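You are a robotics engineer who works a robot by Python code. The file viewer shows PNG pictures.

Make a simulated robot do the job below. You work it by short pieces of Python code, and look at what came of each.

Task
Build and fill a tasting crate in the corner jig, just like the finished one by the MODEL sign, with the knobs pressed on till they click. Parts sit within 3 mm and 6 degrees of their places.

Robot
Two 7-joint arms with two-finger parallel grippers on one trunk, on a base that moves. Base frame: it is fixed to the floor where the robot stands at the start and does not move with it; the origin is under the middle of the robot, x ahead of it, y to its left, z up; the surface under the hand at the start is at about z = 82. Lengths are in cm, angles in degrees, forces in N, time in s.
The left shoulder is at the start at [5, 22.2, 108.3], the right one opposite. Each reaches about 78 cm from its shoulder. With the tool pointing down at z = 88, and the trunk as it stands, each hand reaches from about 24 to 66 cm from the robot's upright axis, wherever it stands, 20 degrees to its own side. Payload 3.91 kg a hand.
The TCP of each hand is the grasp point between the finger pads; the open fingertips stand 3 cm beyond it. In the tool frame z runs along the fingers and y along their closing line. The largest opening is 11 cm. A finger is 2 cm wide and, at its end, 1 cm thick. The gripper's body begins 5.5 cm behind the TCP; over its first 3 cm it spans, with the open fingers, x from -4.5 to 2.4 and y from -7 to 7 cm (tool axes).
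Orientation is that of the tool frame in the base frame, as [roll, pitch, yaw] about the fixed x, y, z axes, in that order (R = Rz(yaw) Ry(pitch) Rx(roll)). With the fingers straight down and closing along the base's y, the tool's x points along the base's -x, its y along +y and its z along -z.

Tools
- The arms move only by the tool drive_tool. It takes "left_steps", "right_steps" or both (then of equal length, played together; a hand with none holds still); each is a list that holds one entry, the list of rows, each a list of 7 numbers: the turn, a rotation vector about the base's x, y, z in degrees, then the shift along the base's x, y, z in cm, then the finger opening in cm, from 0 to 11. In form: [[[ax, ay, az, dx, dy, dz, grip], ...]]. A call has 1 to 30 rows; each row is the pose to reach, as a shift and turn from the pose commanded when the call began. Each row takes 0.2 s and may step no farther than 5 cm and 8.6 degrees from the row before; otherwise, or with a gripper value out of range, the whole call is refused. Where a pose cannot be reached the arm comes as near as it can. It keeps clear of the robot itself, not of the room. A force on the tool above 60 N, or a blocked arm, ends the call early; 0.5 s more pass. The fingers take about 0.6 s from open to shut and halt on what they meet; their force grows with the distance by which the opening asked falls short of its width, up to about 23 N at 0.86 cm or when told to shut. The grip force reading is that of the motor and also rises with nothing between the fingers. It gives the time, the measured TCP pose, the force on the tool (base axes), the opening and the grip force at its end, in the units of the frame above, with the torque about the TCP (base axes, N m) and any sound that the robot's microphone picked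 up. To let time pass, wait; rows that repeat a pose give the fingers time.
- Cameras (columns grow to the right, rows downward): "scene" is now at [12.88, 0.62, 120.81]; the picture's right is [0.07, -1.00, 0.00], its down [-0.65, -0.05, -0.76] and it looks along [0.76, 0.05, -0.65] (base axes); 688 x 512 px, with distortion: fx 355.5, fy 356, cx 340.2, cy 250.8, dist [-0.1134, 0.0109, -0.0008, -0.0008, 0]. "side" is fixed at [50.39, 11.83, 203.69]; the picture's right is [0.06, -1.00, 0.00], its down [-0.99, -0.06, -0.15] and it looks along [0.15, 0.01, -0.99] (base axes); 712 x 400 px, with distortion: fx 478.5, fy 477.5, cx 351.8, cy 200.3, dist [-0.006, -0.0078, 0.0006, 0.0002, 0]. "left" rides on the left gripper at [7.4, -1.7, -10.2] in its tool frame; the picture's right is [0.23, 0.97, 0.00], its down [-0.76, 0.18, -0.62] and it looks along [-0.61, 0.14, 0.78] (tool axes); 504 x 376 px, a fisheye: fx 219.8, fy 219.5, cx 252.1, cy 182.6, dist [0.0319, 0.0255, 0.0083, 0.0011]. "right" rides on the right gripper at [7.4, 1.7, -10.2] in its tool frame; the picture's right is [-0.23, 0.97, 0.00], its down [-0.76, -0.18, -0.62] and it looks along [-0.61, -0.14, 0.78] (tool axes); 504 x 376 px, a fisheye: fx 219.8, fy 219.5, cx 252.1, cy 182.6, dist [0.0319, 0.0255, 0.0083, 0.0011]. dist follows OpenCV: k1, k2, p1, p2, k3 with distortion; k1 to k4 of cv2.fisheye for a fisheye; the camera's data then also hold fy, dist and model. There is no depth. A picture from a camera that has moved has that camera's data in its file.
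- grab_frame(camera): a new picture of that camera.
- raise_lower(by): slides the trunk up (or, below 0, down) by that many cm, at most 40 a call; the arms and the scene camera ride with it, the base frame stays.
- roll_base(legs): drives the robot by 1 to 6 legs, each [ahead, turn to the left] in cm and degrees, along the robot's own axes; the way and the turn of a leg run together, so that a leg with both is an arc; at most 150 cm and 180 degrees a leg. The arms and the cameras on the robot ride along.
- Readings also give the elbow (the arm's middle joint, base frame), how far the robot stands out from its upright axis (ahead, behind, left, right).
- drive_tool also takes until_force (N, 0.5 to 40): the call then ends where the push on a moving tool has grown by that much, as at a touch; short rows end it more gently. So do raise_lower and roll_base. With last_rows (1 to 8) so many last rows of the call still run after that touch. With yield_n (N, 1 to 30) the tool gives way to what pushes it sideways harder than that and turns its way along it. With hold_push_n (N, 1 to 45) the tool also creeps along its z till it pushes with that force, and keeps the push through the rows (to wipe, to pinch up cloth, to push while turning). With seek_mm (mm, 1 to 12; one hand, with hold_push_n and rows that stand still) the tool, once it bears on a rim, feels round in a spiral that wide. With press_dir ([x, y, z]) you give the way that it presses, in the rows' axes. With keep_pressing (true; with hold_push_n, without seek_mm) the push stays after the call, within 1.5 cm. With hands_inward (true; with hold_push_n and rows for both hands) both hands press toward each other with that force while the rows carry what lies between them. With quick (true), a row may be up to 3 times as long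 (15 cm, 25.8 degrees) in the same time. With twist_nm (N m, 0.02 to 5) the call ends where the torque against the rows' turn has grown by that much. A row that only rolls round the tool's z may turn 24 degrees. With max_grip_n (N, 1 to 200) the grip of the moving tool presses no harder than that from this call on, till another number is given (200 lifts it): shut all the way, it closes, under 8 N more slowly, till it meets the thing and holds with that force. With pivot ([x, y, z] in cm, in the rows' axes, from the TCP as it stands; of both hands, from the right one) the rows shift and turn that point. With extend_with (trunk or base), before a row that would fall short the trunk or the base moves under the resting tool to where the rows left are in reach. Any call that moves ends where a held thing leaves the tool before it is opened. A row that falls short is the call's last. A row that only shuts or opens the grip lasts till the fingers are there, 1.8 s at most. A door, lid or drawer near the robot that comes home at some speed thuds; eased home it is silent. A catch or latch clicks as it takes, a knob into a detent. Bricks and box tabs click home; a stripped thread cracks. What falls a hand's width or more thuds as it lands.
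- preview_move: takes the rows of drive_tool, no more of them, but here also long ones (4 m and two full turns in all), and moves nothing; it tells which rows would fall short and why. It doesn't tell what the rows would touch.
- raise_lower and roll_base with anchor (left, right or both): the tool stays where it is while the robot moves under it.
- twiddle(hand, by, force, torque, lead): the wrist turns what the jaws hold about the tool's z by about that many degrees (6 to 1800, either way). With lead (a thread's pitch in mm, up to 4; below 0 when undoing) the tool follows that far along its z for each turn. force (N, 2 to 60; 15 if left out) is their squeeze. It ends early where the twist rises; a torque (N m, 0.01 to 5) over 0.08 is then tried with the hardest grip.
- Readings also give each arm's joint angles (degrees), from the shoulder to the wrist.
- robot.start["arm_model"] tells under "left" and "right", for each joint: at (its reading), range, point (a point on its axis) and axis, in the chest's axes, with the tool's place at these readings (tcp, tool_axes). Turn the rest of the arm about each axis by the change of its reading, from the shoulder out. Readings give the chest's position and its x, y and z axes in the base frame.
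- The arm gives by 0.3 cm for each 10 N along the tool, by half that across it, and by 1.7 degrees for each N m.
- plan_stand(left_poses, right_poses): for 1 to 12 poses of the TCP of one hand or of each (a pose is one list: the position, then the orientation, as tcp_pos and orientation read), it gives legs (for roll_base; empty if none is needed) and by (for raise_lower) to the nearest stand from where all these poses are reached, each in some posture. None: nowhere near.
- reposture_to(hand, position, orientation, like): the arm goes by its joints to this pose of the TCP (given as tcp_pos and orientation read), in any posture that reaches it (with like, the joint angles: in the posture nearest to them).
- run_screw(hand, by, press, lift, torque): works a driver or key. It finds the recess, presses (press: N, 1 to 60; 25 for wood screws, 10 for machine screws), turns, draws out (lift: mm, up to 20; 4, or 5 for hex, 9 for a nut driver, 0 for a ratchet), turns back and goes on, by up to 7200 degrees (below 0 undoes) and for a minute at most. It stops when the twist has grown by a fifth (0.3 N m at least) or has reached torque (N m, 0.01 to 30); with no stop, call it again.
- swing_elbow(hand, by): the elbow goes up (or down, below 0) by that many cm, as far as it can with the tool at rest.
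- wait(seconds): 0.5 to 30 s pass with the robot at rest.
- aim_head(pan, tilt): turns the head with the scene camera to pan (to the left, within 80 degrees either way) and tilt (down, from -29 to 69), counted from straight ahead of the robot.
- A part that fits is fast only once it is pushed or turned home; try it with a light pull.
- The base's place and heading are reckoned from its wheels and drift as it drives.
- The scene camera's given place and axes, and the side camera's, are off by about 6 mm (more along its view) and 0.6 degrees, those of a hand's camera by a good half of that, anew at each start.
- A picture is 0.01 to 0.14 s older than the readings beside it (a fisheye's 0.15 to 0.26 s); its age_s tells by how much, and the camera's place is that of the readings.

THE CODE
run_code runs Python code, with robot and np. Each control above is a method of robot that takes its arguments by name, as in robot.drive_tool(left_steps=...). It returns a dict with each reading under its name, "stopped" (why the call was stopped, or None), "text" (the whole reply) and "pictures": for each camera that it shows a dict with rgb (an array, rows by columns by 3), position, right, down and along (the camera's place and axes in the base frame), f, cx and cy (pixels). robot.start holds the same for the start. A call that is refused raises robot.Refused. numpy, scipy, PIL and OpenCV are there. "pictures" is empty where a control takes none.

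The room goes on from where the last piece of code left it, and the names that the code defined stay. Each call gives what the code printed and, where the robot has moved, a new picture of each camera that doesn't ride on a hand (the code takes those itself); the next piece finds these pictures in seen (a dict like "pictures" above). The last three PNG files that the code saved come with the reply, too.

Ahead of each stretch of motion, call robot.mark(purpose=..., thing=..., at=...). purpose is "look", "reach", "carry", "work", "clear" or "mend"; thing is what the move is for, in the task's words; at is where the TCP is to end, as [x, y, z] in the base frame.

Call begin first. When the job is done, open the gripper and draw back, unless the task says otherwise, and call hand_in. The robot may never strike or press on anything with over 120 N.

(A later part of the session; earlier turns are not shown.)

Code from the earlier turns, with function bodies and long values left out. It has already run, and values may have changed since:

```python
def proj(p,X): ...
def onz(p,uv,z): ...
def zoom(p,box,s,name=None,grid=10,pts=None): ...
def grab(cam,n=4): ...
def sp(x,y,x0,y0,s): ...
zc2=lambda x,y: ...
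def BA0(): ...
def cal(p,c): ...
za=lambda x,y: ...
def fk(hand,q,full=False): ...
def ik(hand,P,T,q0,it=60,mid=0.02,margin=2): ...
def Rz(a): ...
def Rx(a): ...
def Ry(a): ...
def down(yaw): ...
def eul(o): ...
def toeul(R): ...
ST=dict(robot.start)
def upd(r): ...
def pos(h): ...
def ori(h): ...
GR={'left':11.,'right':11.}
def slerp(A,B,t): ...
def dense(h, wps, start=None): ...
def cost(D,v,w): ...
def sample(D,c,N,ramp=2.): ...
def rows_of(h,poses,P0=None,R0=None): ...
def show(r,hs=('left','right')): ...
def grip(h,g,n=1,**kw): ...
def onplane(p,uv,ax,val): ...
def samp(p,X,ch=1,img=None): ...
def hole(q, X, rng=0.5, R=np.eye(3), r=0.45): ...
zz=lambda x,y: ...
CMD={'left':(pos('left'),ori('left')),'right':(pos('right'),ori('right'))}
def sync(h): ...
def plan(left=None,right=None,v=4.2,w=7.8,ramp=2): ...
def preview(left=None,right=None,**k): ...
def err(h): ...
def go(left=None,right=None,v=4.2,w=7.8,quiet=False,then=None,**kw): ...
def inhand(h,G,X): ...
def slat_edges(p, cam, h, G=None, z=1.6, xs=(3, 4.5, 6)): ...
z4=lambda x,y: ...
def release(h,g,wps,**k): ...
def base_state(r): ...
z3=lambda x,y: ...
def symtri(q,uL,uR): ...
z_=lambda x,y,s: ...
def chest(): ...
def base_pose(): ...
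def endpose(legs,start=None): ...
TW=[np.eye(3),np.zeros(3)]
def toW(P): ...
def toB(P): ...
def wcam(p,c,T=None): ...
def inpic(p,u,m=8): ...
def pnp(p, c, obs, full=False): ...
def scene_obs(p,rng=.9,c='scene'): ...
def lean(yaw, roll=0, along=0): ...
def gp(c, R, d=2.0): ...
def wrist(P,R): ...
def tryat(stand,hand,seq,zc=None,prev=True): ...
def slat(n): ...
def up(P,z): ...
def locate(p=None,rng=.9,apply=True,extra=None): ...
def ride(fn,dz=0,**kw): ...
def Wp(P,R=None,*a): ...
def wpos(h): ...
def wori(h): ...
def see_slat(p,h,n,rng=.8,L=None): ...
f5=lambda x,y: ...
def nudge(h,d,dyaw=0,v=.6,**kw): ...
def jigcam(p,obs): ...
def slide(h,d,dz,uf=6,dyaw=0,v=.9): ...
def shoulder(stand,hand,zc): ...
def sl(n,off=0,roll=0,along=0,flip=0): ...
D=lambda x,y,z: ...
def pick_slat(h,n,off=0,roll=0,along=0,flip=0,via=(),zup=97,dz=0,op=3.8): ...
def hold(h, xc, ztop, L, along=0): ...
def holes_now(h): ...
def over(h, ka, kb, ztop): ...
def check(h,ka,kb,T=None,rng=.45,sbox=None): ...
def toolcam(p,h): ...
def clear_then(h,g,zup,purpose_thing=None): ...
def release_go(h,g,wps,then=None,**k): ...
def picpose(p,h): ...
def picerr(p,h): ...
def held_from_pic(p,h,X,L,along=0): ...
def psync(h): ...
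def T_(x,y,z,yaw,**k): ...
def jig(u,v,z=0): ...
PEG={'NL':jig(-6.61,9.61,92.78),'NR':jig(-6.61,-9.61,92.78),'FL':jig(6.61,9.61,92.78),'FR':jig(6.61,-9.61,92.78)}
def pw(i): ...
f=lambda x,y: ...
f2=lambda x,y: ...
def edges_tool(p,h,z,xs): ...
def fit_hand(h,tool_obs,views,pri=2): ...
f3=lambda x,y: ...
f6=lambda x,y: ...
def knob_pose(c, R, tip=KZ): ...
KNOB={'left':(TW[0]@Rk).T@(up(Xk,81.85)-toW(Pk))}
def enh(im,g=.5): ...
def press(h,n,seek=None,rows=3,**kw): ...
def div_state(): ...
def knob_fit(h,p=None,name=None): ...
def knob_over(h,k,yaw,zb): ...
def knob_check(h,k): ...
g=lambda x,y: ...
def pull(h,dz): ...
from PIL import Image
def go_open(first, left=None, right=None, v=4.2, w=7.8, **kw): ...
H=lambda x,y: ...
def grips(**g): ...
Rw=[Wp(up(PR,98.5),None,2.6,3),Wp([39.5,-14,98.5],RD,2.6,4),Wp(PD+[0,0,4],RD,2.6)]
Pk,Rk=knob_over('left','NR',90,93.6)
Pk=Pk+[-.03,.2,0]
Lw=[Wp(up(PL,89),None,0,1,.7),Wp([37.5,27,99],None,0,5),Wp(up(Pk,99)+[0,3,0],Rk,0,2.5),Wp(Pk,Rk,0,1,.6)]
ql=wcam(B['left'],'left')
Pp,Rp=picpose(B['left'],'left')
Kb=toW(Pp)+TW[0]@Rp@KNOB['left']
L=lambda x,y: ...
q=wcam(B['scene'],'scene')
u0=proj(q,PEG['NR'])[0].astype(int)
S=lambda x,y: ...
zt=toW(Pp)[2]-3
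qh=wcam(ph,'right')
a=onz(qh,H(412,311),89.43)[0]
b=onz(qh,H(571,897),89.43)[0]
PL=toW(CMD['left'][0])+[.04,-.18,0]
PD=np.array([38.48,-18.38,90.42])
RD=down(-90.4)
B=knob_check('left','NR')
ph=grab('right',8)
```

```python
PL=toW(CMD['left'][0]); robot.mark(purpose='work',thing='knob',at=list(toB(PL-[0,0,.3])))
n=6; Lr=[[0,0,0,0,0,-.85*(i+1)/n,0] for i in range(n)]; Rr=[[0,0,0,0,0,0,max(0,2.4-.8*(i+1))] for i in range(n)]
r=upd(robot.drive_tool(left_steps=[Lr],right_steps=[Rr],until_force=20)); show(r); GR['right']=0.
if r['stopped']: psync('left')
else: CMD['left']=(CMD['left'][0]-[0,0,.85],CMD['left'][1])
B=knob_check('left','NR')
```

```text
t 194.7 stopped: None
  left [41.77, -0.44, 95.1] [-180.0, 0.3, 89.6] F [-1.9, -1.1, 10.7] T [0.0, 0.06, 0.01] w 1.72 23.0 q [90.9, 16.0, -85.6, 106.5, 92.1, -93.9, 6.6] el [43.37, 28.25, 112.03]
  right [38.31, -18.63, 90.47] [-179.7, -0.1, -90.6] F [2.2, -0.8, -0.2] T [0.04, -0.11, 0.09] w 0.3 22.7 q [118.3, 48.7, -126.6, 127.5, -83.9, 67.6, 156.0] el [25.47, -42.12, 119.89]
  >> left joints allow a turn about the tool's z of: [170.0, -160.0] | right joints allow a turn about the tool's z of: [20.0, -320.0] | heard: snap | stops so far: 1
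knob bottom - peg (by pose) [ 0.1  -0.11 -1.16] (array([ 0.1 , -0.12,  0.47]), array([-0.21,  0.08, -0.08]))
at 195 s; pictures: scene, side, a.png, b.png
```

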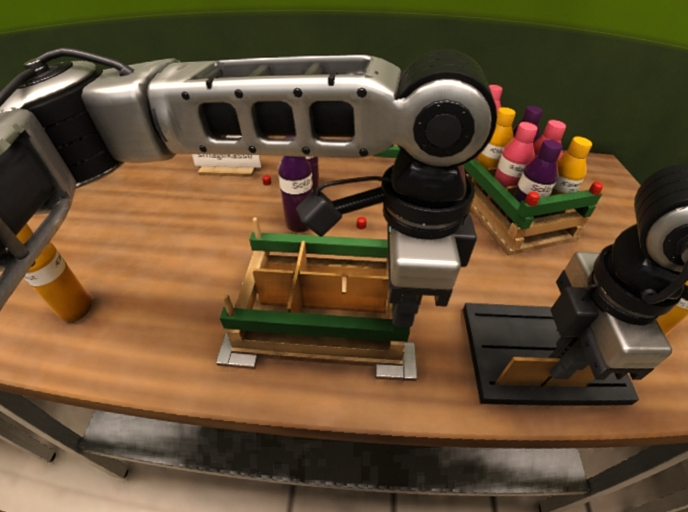

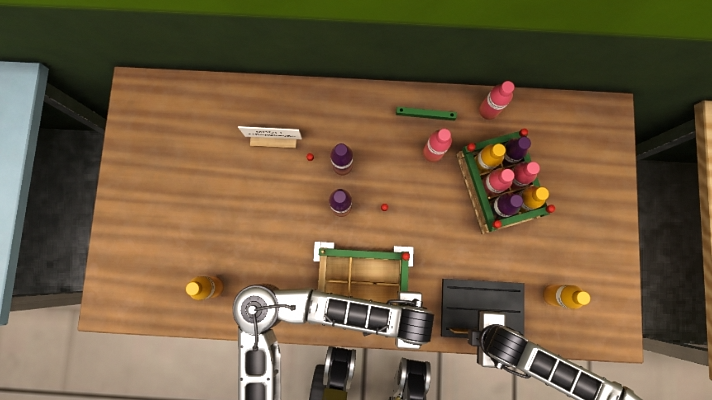

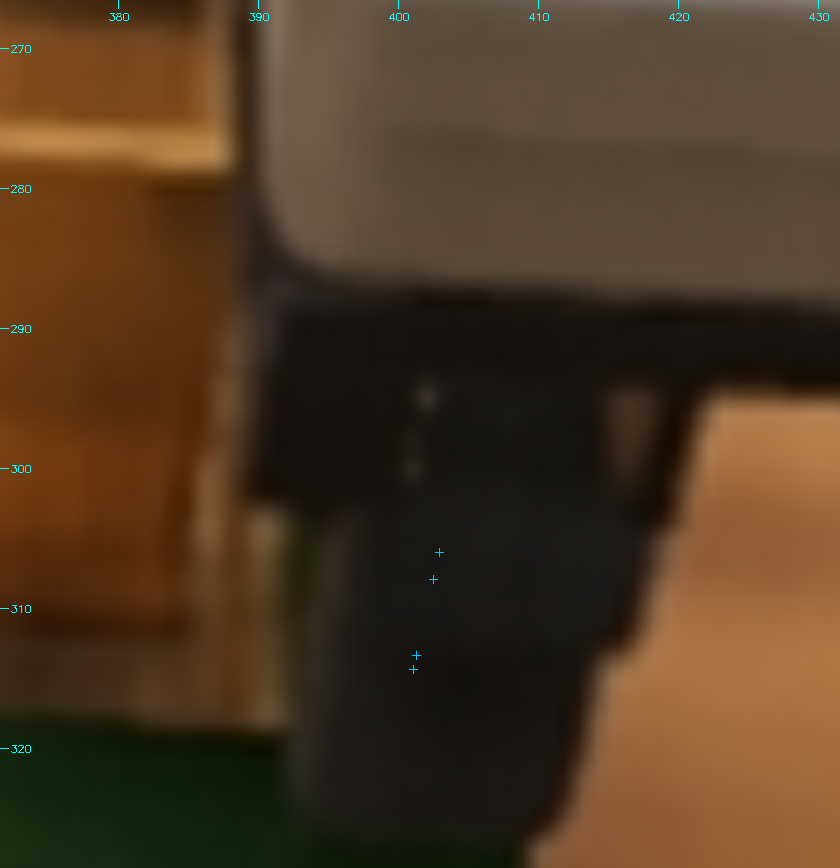

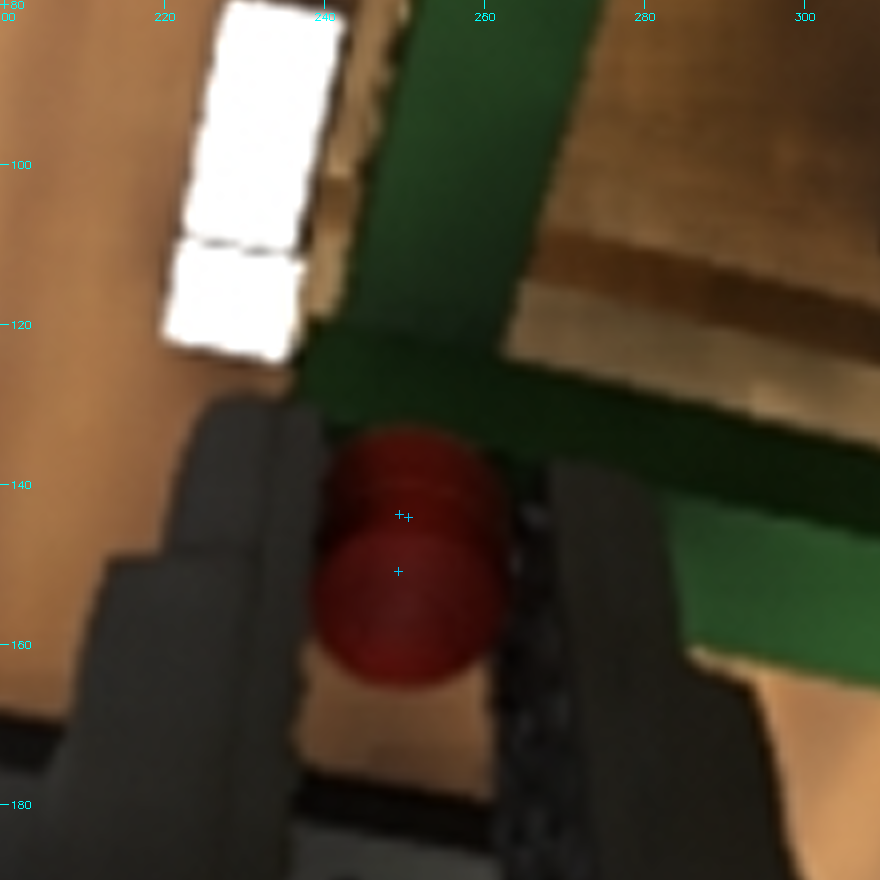

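```python
robot.mark(purpose='work',thing='knob',at=list(CMD['left'][0]+[0,0,.7]))
r=pull('left',.7); B=knob_check('left','NR')
```

```text
t 196.0 stopped: None
  left [41.76, -0.33, 95.42] [-179.9, 0.0, 89.7] F [0.3, -1.7, -1.7] T [-0.07, -0.06, 0.04] w 1.71 22.6 q [91.0, 16.1, -85.4, 106.6, 92.5, -94.2, 6.6] el [43.15, 28.52, 112.03]
  >> left joints allow a turn about the tool's z of: [170.0, -160.0] | stops so far: 1
['left_force: [0.3, -1.7, -1.7]', 'left_mean force: [-0.16, -1.75, -1.9]', 'left_grip_force: 22.6', 'right_force: [0.9, 0.0, -0.5]', 'right_mean force: [1.21, 0.07, -0.27]', 'right_grip_force: 22.6']
knob bottom - peg (by pose) [ 0.08  0.01 -0.86] (array([0.08, 0.  , 0.07]), array([-0.17,  0.14, -0.12]))
at 196 s; pictures: scene, side, a.png, b.png
```

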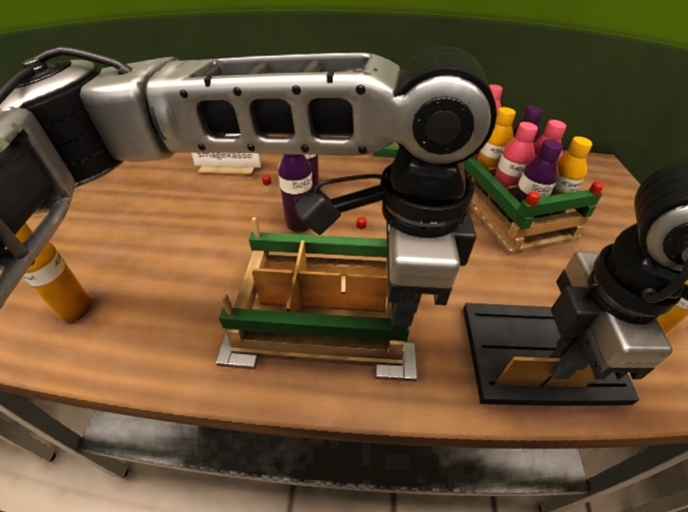

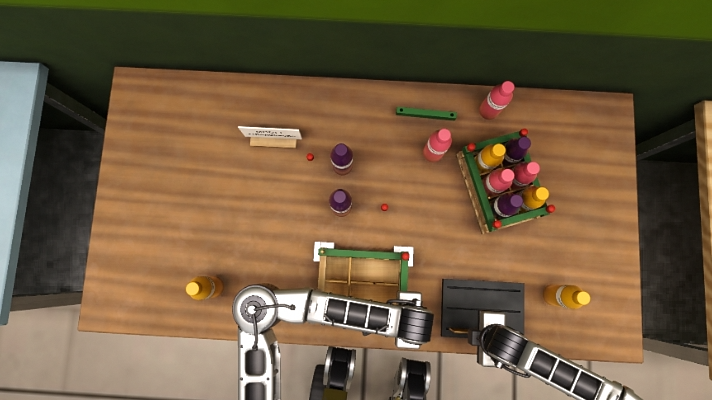

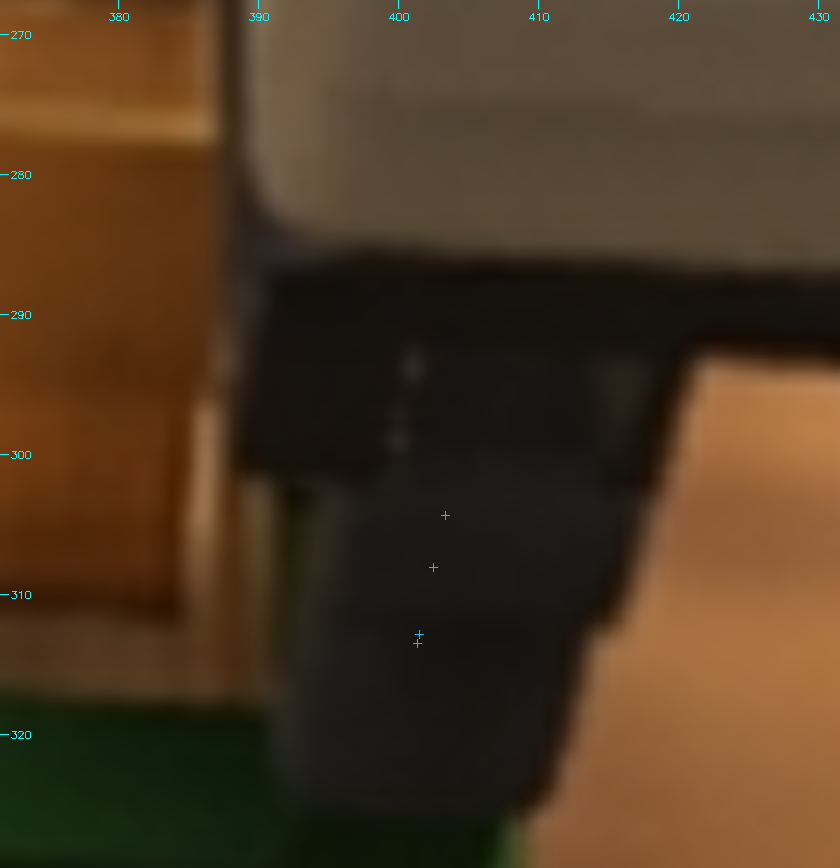

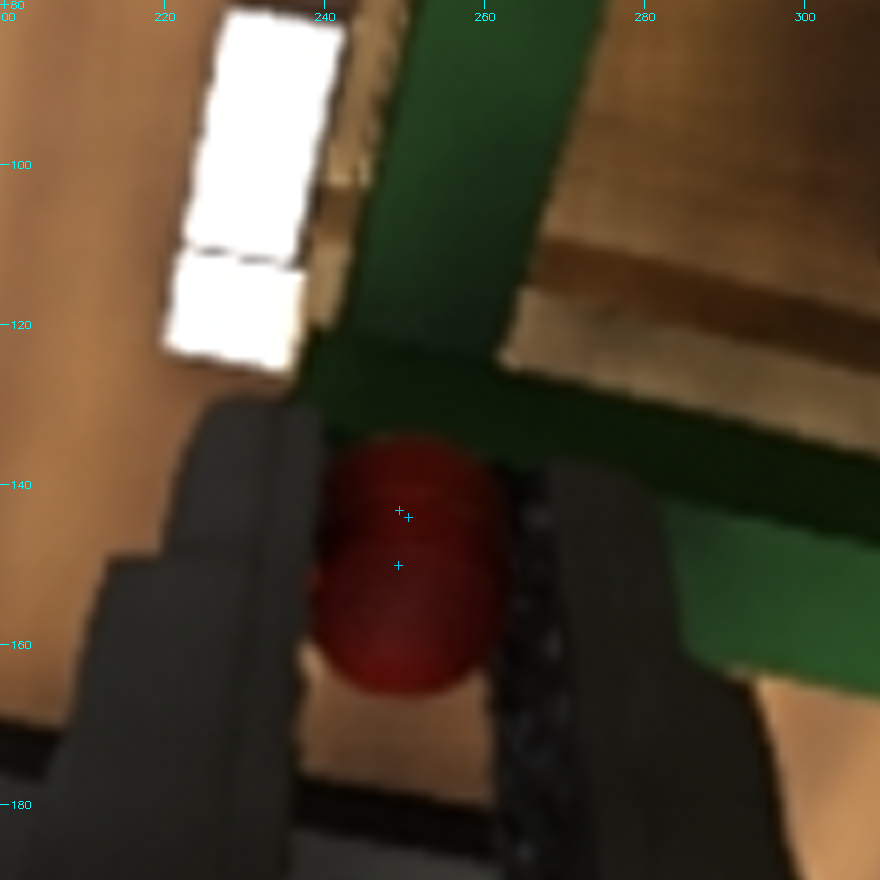

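```python
psync('right'); PL=toW(CMD['left'][0]); PR=toW(CMD['right'][0]); print(PL,PR)
Lw=[Wp(up(PL,100.5),None,3.4,2.5,.8),Wp([40,14,104],down(90),3.4,6),Wp([36,29,104],down(90),3.4)]
Rw=[Wp(up(PR,93),None,0,.5,.5),Wp(up(PR,100),None,0,2),Wp([43,-11,103.5],down(-50),0,4),Wp([48.5,3.5,103.3],down(0),0,2.5),Wp([48.55,6.35,99.0],down(0),0)]
preview(left=Lw,right=Rw)
robot.mark(purpose='carry',thing='short divider',at=list(toB([48.55,6.35,99.0])))
r=go_open({'left':3.2},left=Lw,right=Rw)
p=grab('scene',8); ph=grab('right',8)
Image.fromarray(enh(zoom(p,(220,180,420,350),6.5,None,10),.8)).save('a.png')
Image.fromarray(enh(zoom(ph,(140,0,400,240),4.6,None,20),.7)).save('b.png')
print(picerr(ph,'right'),toW(picpose(ph,'right')[0]))
```

```text
[41.66 -0.32 95.36] [ 38.4  -18.46  90.35]
18 rows: every row is in reach
t 200.5 stopped: None
  left [36.19, 28.98, 103.99] [180.0, 0.2, 89.7] F [0.4, 0.1, -0.8] T [-0.04, -0.01, 0.02] w 3.42 0.0 q [99.5, 79.2, -70.6, 136.2, 112.9, -107.9, -23.1] el [24.05, 53.22, 113.12]
  right [48.74, 6.18, 99.0] [179.7, 0.1, -0.4] F [0.1, 0.9, 0.4] T [0.01, 0.04, 0.02] w 0.3 23.5 q [108.9, 0.1, -101.1, 79.5, -69.1, 83.4, 70.4] el [37.21, -20.24, 120.68]
  >> left joints allow a turn about the tool's z of: [150.0, -190.0] | right joints allow a turn about the tool's z of: [130.0, -240.0] | stops so far: 1
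  err left [ 0.02  0.08 -0.01] [-0.2   0.   -0.01]
  err right [ 0.13 -0.01  0.  ] [-0.3   0.1  -0.11]
(array([ 0.12, -0.02, -0.14]), array([-0.25,  0.21, -0.08])) [48.67  6.33 98.86]
at 201 s; pictures: scene, side, a.png, b.png
```

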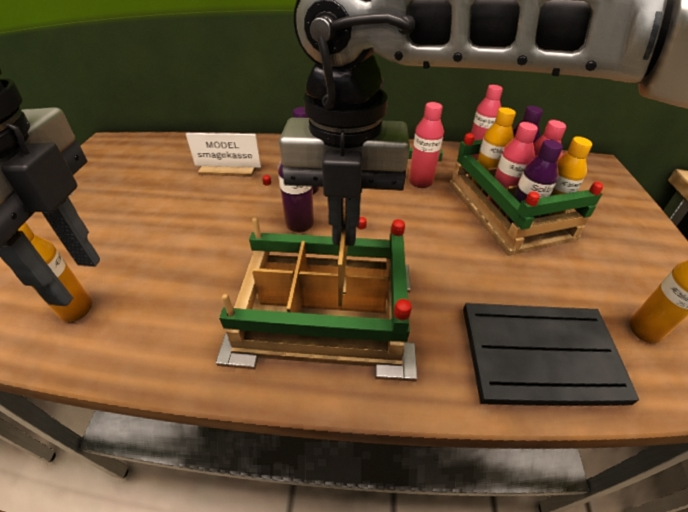

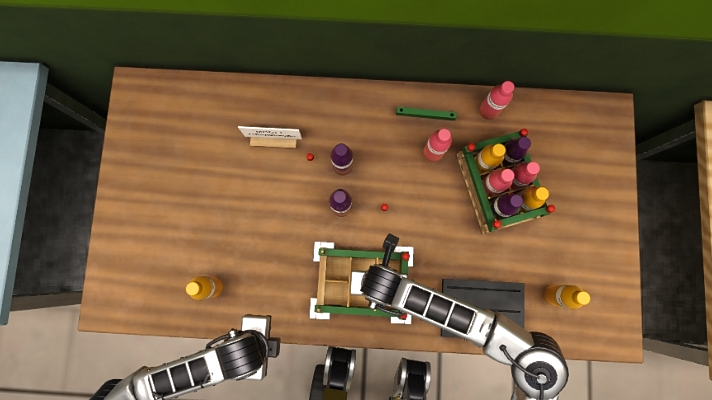

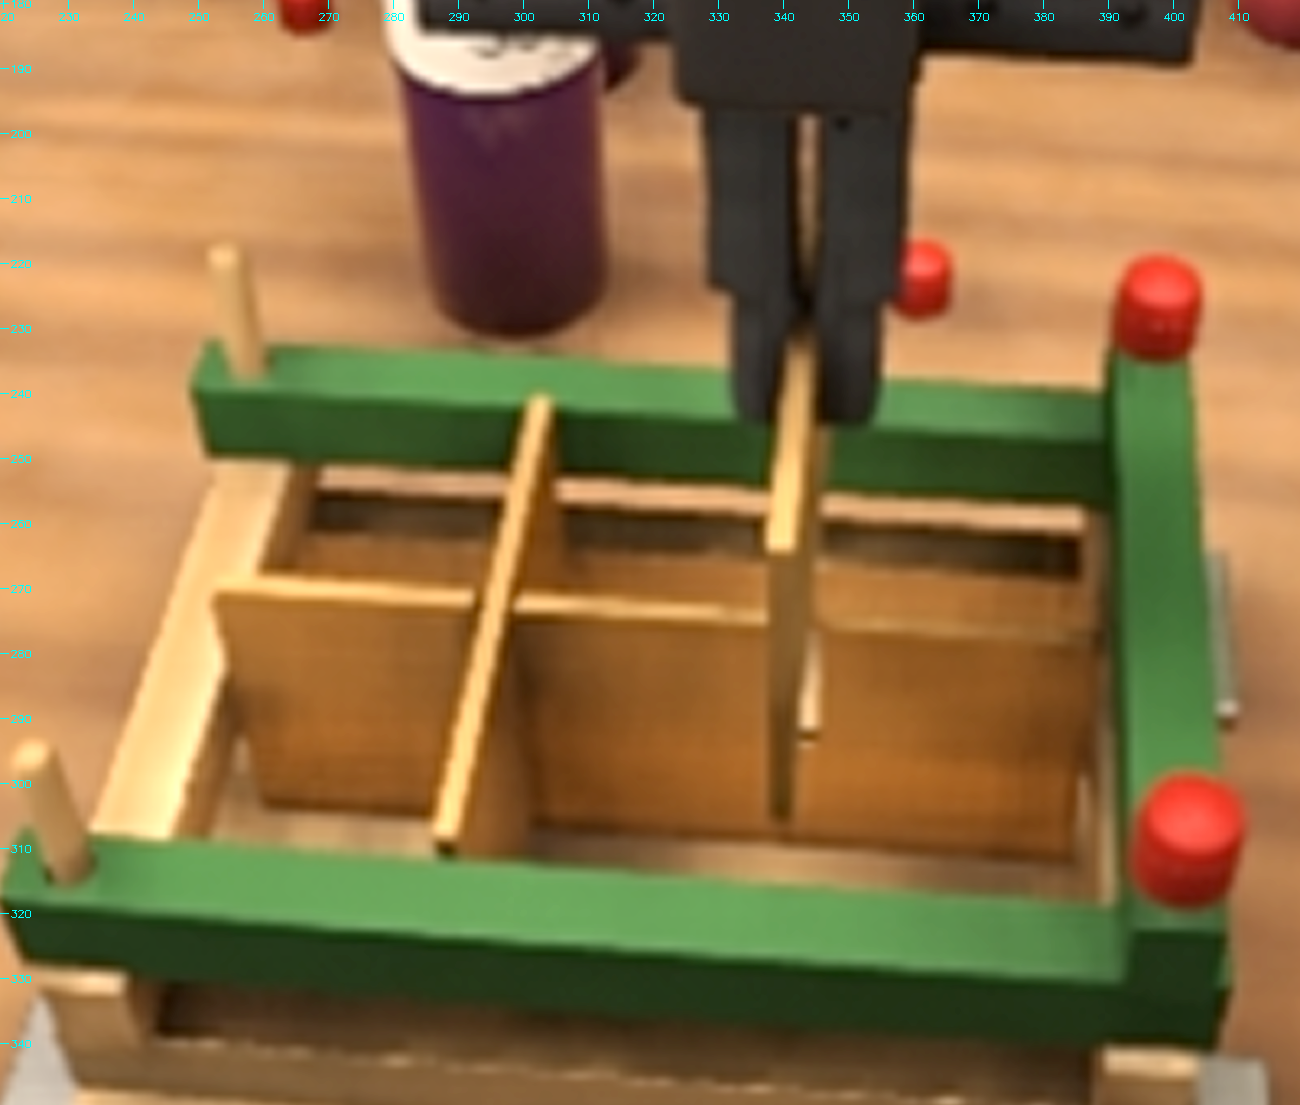

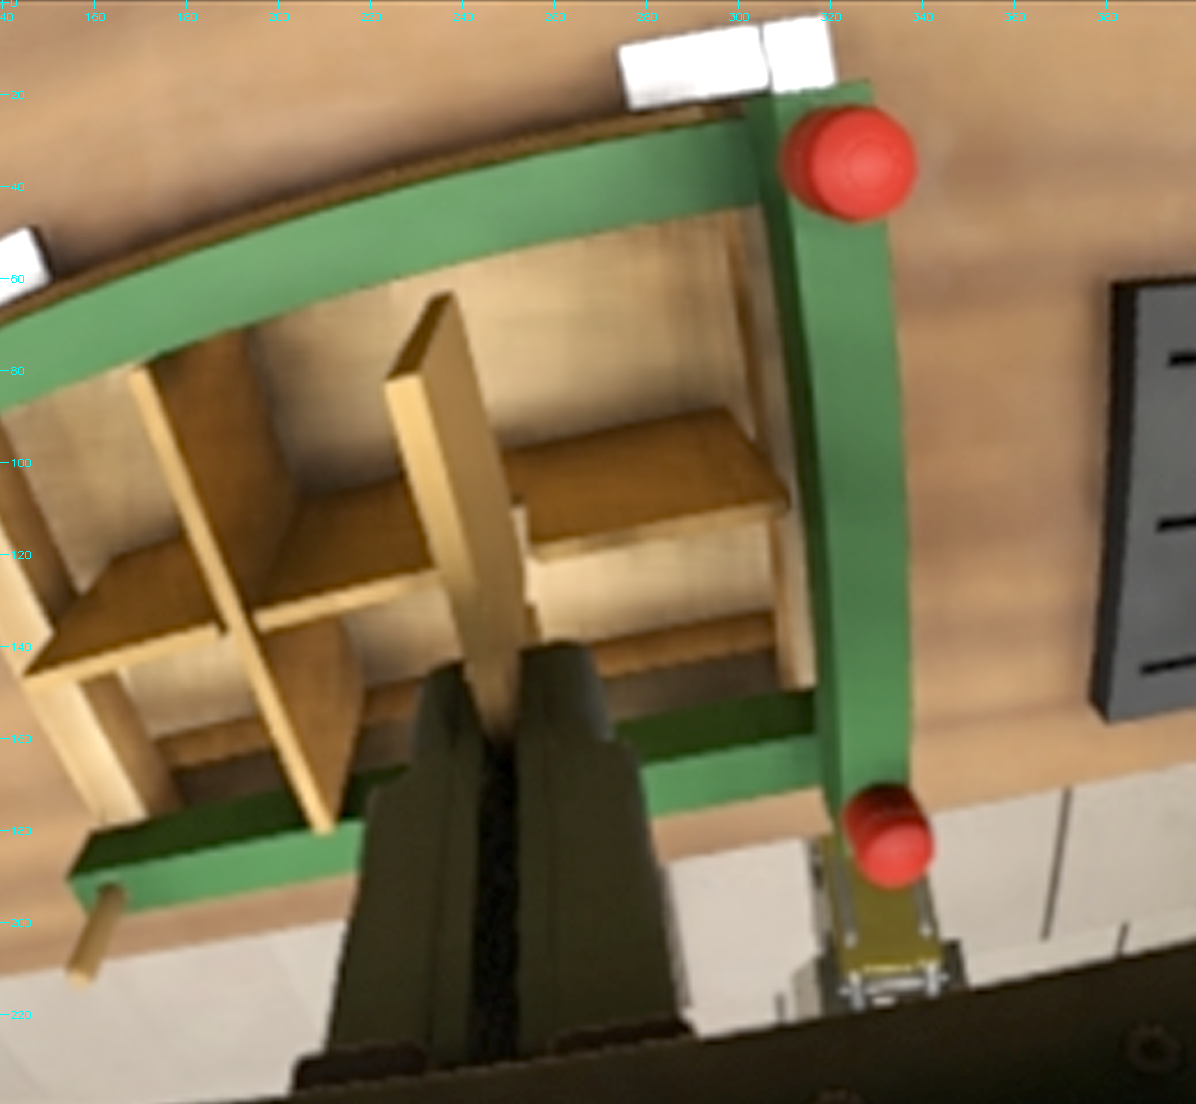

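```python
q=wcam(p,'scene'); qh=wcam(ph,'right'); Pp,Rp=picpose(ph,'right'); Pw=toW(Pp); print('tcp',Pw)
S=lambda x,y: sp(x,y,220,180,6.5)
zt=Pw[2]-.95
print('hand: far top',onz(qh,H(402,376),zt),'far bottom',onz(qh,H(445,295),zt-6.8),onz(qh,H(445,295),zt-7))
for u in[(445,268),(600,229),(300,309)]: print(' far green inner',onz(qh,H(*u),89.6))
for u in[(660,763),(800,735)]: print(' near green inner',onz(qh,H(*u),89.6))
for u in[(27,682),(787,506),(532,553),(236,625),(140,367),(323,829)]: print(' tops',onz(qh,H(*u),90.1))
print(' slot bottom',onplane(qh,H(515,500),0,48.6))
print('scene: near top',onz(q,S(782,549),zt),'near bottom',onz(q,S(780,820),zt-6.8),onz(q,S(780,820),zt-7))
for u in[(808,738),(822,690),(493,604)]: print(' slot',onplane(q,S(*u),0,48.3))
for u in[(500,862),(900,890)]: print(' near green inner',onz(q,S(*u),89.6))
for u in[(700,414),(300,393)]: print(' far green inner',onz(q,S(*u),89.6))
for u in[(215,584),(700,613),(445,845),(540,396)]: print(' tops',onz(q,S(*u),90.1))
```

```text
tcp [48.67  6.33 98.86]
hand: far top [[54.18  6.29 97.91]] far bottom [[54.07  6.27 91.11]] [[54.04  6.29 90.91]]
 far green inner [[54.36  6.29 89.6 ]]
 far green inner [[54.43  3.43 89.6 ]]
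 far green inner [[54.35  9.06 89.6 ]]
 near green inner [[42.66  4.31 89.6 ]]
 near green inner [[42.72  0.97 89.6 ]]
 tops [[48.66 17.7  90.1 ]]
 tops [[48.57  0.87 90.1 ]]
 tops [[48.62  6.01 90.1 ]]
 tops [[48.6  12.37 90.1 ]]
 tops [[54.3  12.21 90.1 ]]
 tops [[43.   12.39 90.1 ]]
 slot bottom [[48.6   6.35 86.68]]
scene: near top [[42.68  6.19 97.91]] near bottom [[42.7   6.2  91.11]] [[42.85  6.21 90.91]]
 slot [[48.3   6.05 86.38]]
 slot [[48.3   5.79 87.92]]
 slot [[48.3  12.2  89.89]]
 near green inner [[42.5  11.15 89.6 ]]
 near green inner [[42.47  4.07 89.6 ]]
 far green inner [[54.25  8.79 89.6 ]]
 far green inner [[54.21 17.41 89.6 ]]
 tops [[48.17 17.66 90.1 ]]
 tops [[48.21  8.16 90.1 ]]
 tops [[42.42 12.07 90.1 ]]
 tops [[54.   12.13 90.1 ]]
at 201 s; pictures: none, as the robot has not moved
```

```python
PR=toW(CMD['right'][0])+[.04,-.03,0]
robot.mark(purpose='carry',thing='short divider',at=list(toB(up(PR,93.3))))
r=go(right=[Wp(up(PR,98.7),None,0,.1,.4),Wp(up(PR,96.5),None,0,.1,.7),Wp(up(PR,93.3),None,0,.1,.8)],v=.7,until_force=4)
if not r['stopped']:
    robot.mark(purpose='clear',thing='short divider',at=list(CMD['right'][0])); grips(right=2.4)
p=grab('scene',8); ph=grab('right',8)
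Image.fromarray(enh(zoom(p,(220,200,420,350),6.5,None,10),.8)).save('a.png')
Image.fromarray(enh(zoom(ph,(140,0,400,240),4.6,None,20),.6)).save('b.png')
print(toW(picpose(ph,'right')[0]))
```

```text
t 203.7 stopped: None
  right [48.6, 6.14, 93.3] [179.7, 0.0, -0.5] F [-0.2, 0.6, -0.8] T [0.03, 0.02, 0.04] w 0.3 23.1 q [103.8, -0.3, -105.2, 81.0, -73.6, 77.9, 71.8] el [37.82, -19.83, 117.75]
  >> right joints allow a turn about the tool's z of: [120.0, -240.0] | stops so far: 1
  err right [-0.05 -0.02  0.  ] [-0.3   0.   -0.21]
t 204.3 stopped: None
  right [48.61, 6.14, 93.3] [179.7, 0.0, -0.4] F [0.9, 0.2, -0.8] T [-0.01, 0.01, 0.01] w 2.38 0.0 q [103.8, -0.3, -105.2, 81.0, -73.6, 77.9, 71.8] el [37.82, -19.83, 117.75]
  >> right joints allow a turn about the tool's z of: [120.0, -240.0] | stops so far: 1
[48.54  6.44 93.18]
at 204 s; pictures: scene, side, a.png, b.png
```

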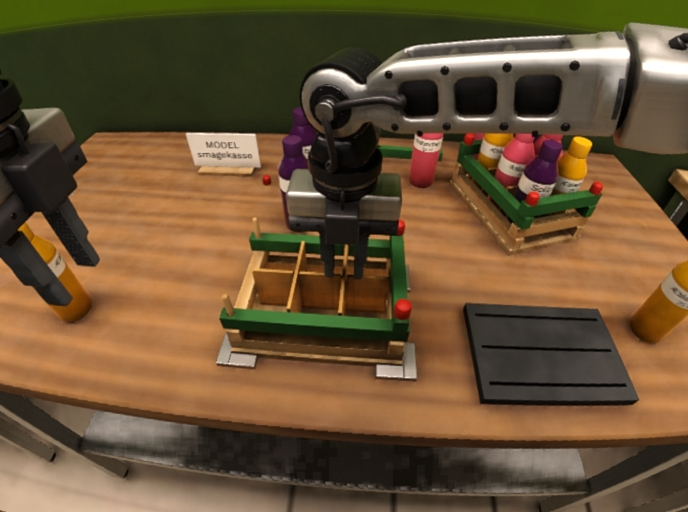

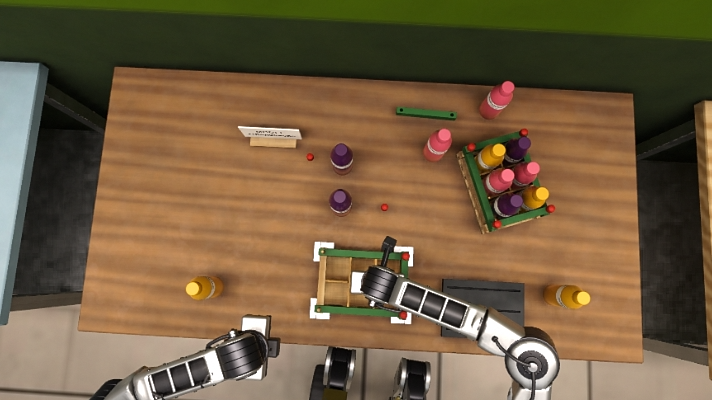

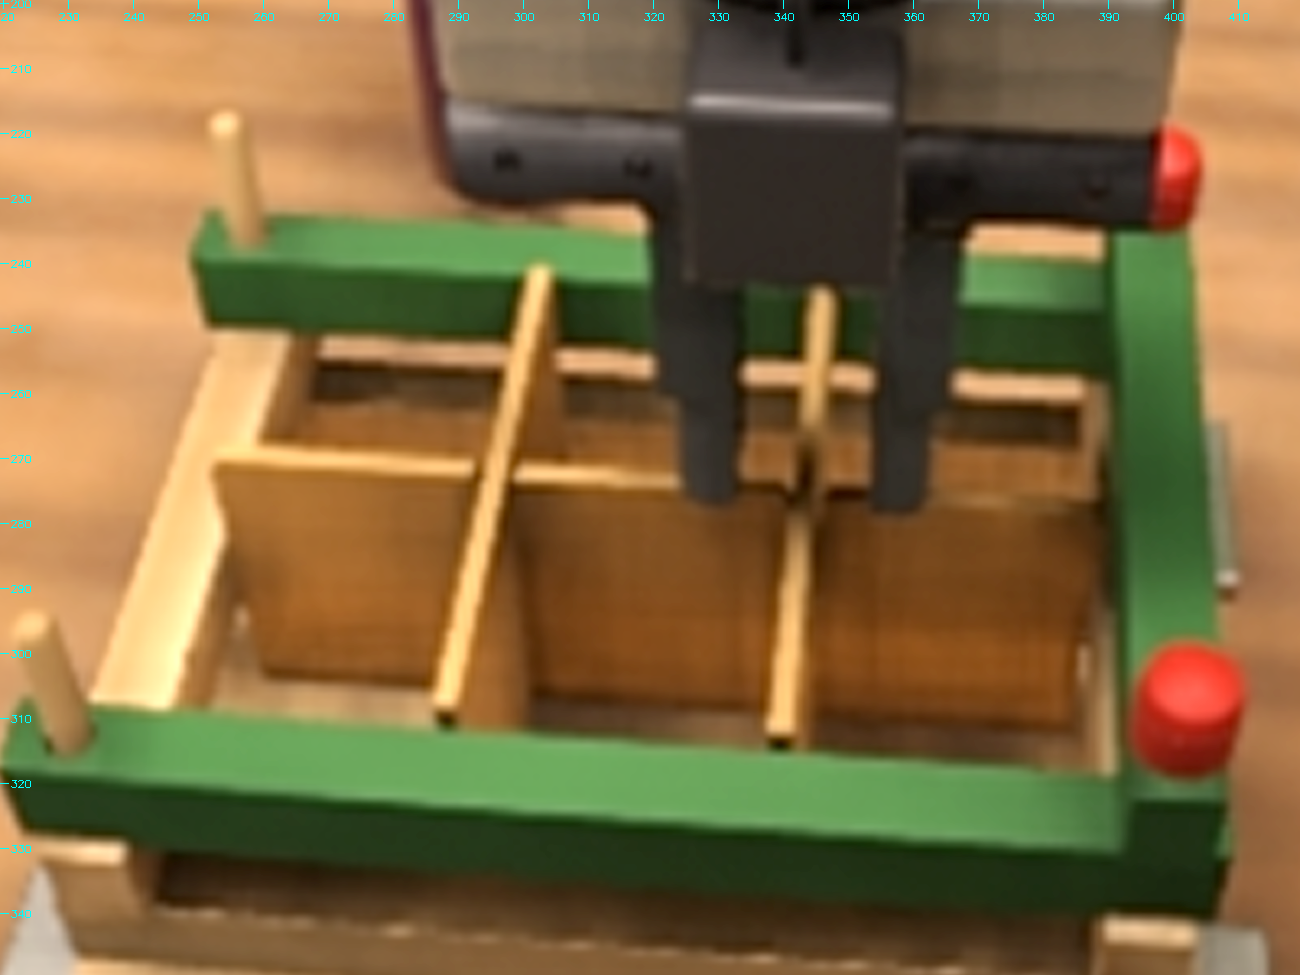

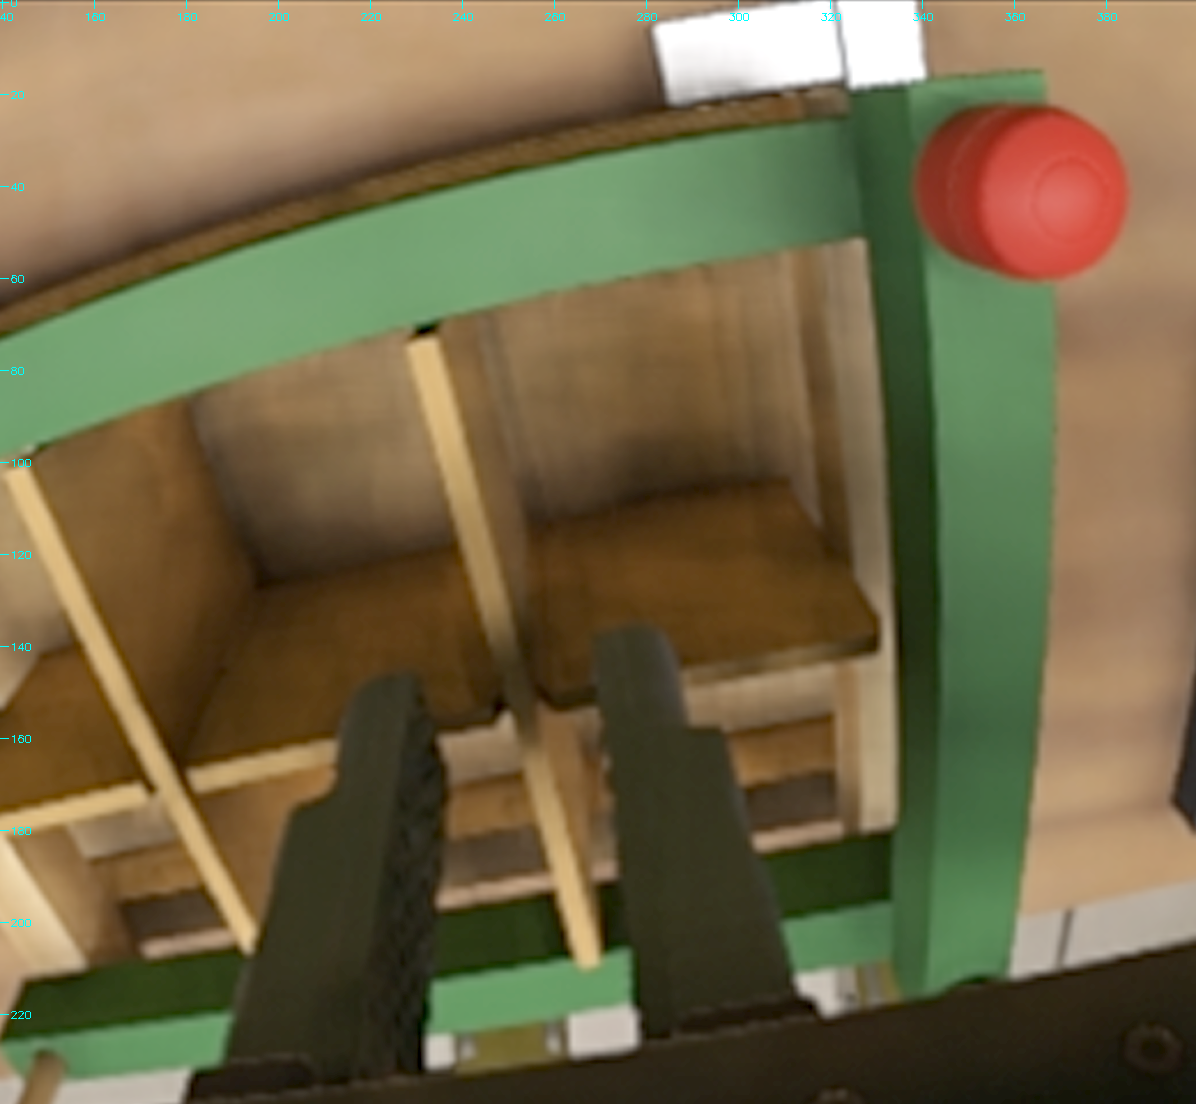

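```python
print(base_pose(), toW(base_pose()[0]), ST['robot x, y, heading'], ST['chest position'], ST['trunk travel left (down, up)'], np.degrees(np.arctan2(TW[0][1,0],TW[0][0,0])))
c,ys=slat('SG2'); print(c,ys)
def sg_pose(roll,along,off,at=.95,l0=-.22):
    # fingertips 'at' beyond the slat's top centre along the tool, the jaws' middle l0 beside it (toward the far side)
    R=lean(ys,-roll,along); top=up(c,84.05)+off*down(ys)[:,0]
    return top+R[:,2]*(at-3)+R[:,1]*l0,R
P,R=sg_pose(19,8,4.2); print(P,R,wrist(P,R))
bx,by=toW(base_pose()[0])[:2]
for hd in (68,):
  for roll in (16,17.5,19,20.5):
    P,R=sg_pose(roll,8,4.2); print('heading',hd,'roll',roll)
    tryat((bx,by,hd),'right',[('start',np.array([60,-5,104]),down(60)),('above',P+[-3,0,14],R),('pre',P-4*R[:,2],R),('grasp',P,R)])
```

```text
(array([6.22, 3.99, 0.  ]), array([[ 0.99,  0.11,  0.  ],
       [-0.11,  0.99, -0.  ],
       [-0.  ,  0.  ,  1.  ]])) [6.17 3.93 0.  ] [6.22, 3.99, -6.3] [6.25, 4.02, 111.38] [-35.7, 12.6] 0.28995489233128097
[92.76 -5.42 83.59] 87.45180316049282
[92.08 -0.92 85.9 ] [[ 0.04  0.95  0.32]
 [ 0.99  0.   -0.15]
 [-0.14  0.32 -0.94]] [ 86.01   1.85 103.69]
heading 68 roll 16
  start    d=33.8 ik 0.0 0.0 [ 92. 132. -67. 117. -79. 113.  -4.] elbow [ 43. -26. 111.]
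  above    d=55.8 ik 0.0 0.0 [  85.   87.  -65.   44. -119.   92.  -67.] elbow [ 57.  -8. 112.]
  pre      d=57.5 ik 0.0 0.0 [  71.   81.  -74.   31. -103.   74.  -68.] elbow [ 58.  -5. 110.]
  grasp    d=58.9 ik 0.11 0.3 [ 70.  69. -74.   8. -98.  68. -80.] elbow [ 58.   1. 108.]
right hand would fall short: row 1 (row 1: joint 4 at its end (1 is at the shoulder); short by 30.3 cm and 6.0 degrees; another posture of the arm reaches the last pose; with extend_with the robot looks for a place from which the rows are in reach)
heading 68 roll 17.5
  start    d=33.8 ik 0.0 0.0 [ 92. 132. -67. 117. -79. 113.  -4.] elbow [ 43. -26. 111.]
  above    d=55.3 ik 0.0 0.0 [  84.   88.  -66.   47. -117.   91.  -65.] elbow [ 57.  -8. 112.]
  pre      d=56.9 ik 0.0 0.0 [  71.   83.  -77.   36. -101.   72.  -65.] elbow [ 58.  -6. 110.]
  grasp    d=58.4 ik 0.0 0.0 [ 67.  75. -78.  20. -95.  66. -74.] elbow [ 58.  -2. 108.]
right hand would fall short: row 1 (row 1: joint 4 at its end (1 is at the shoulder); short by 30.3 cm and 6.0 degrees; another posture of the arm reaches the last pose; with extend_with the robot looks for a place from which the rows are in reach)
heading 68 roll 19
  start    d=33.8 ik 0.0 0.0 [ 92. 132. -67. 117. -79. 113.  -4.] elbow [ 43. -26. 111.]
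  above    d=54.8 ik 0.0 0.0 [  84.   90.  -68.   50. -116.   89.  -64.] elbow [ 57.  -9. 112.]
  pre      d=56.3 ik 0.0 0.0 [  72.   85.  -80.   41. -101.   70.  -62.] elbow [ 58.  -7. 110.]
  grasp    d=57.9 ik 0.0 0.0 [ 67.  78. -82.  27. -94.  64. -69.] elbow [ 58.  -4. 109.]
right hand would fall short: row 1 (row 1: joint 4 at its end (1 is at the shoulder); short by 30.3 cm and 6.0 degrees; another posture of the arm reaches the last pose; with extend_with the robot looks for a place from which the rows are in reach)
heading 68 roll 20.5
  start    d=33.8 ik 0.0 0.0 [ 92. 132. -67. 117. -79. 113.  -4.] elbow [ 43. -26. 111.]
  above    d=54.2 ik 0.0 0.0 [  83.   92.  -69.   53. -116.   88.  -62.] elbow [ 57. -10. 112.]
  pre      d=55.7 ik 0.0 0.0 [  72.   87.  -82.   45. -101.   69.  -60.] elbow [ 57.  -8. 111.]
  grasp    d=57.4 ik 0.0 0.0 [ 68.  81. -85.  32. -93.  62. -66.] elbow [ 58.  -5. 109.]
right hand would fall short: row 1 (row 1: joint 4 at its end (1 is at the shoulder); short by 30.3 cm and 6.0 degrees; another posture of the arm reaches the last pose; with extend_with the robot looks for a place from which the rows are in reach)
at 204 s; pictures: scene, side
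```

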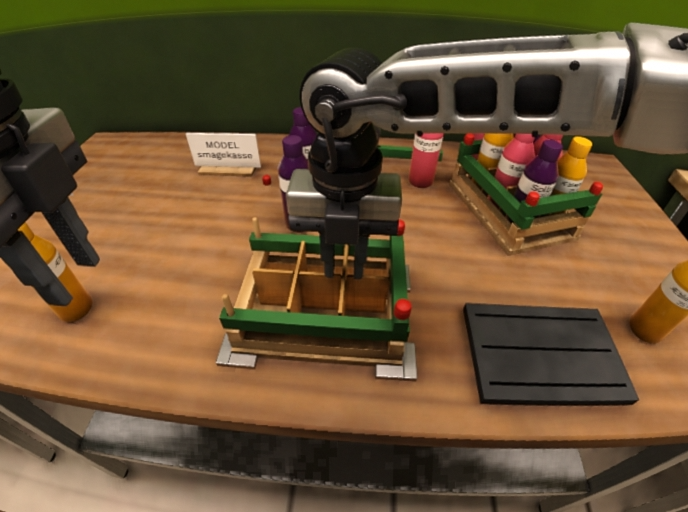

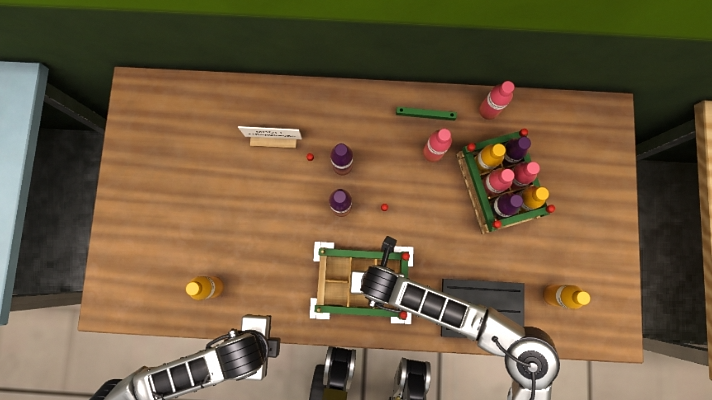

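```python
def virt(stand,P,R,zc=None):
    # base-frame pose that, seen from the present chest, equals world pose (P,R) seen from that stand
    x,y,h=stand; zc=ST['chest position'][2] if zc is None else zc; c0,R0=chest(); Rs=Rz(h)
    return c0+R0@Rs.T@(np.array(P,float)-[x,y,zc]),R0@Rs.T@R
def pv(seq,hand='right'):
    rows=[virt(*s)+(3,) for s in seq]; t=robot.preview_move(**{hand+'_steps':[rows_of(hand,rows,*CMD[hand])]})['text']; print(t); return t
h0=ST['robot x, y, heading'][2]+np.degrees(np.arctan2(TW[0][1,0],TW[0][0,0])); print(h0)
for roll in (17.5,18.5,19.5,20.5):
    P,R=sg_pose(roll,6,4.4); A=np.array([63,-1,104.]); st=(bx,by,68)
    seq=[((bx,by,h0),[49,6,101],down(0)),((bx,by,h0),A,R)]+[((bx,by,h),A,R) for h in np.linspace(h0,68,7)[1:]]+[(st,[80,0,104],R),(st,P+[-3,0,14],R),(st,P-4*R[:,2],R),(st,P,R)]
    print(roll,np.linalg.norm(wrist(P,R)-shoulder(st,'right',111.4))); pv(seq)
```

```text
-6.010045107668719
17.5 58.35399014767142
every row is in reach
18.5 58.02364724251628
every row is in reach
19.5 57.69659040544129
every row is in reach
20.5 57.37297630430332
every row is in reach
at 204 s; pictures: scene, side
```

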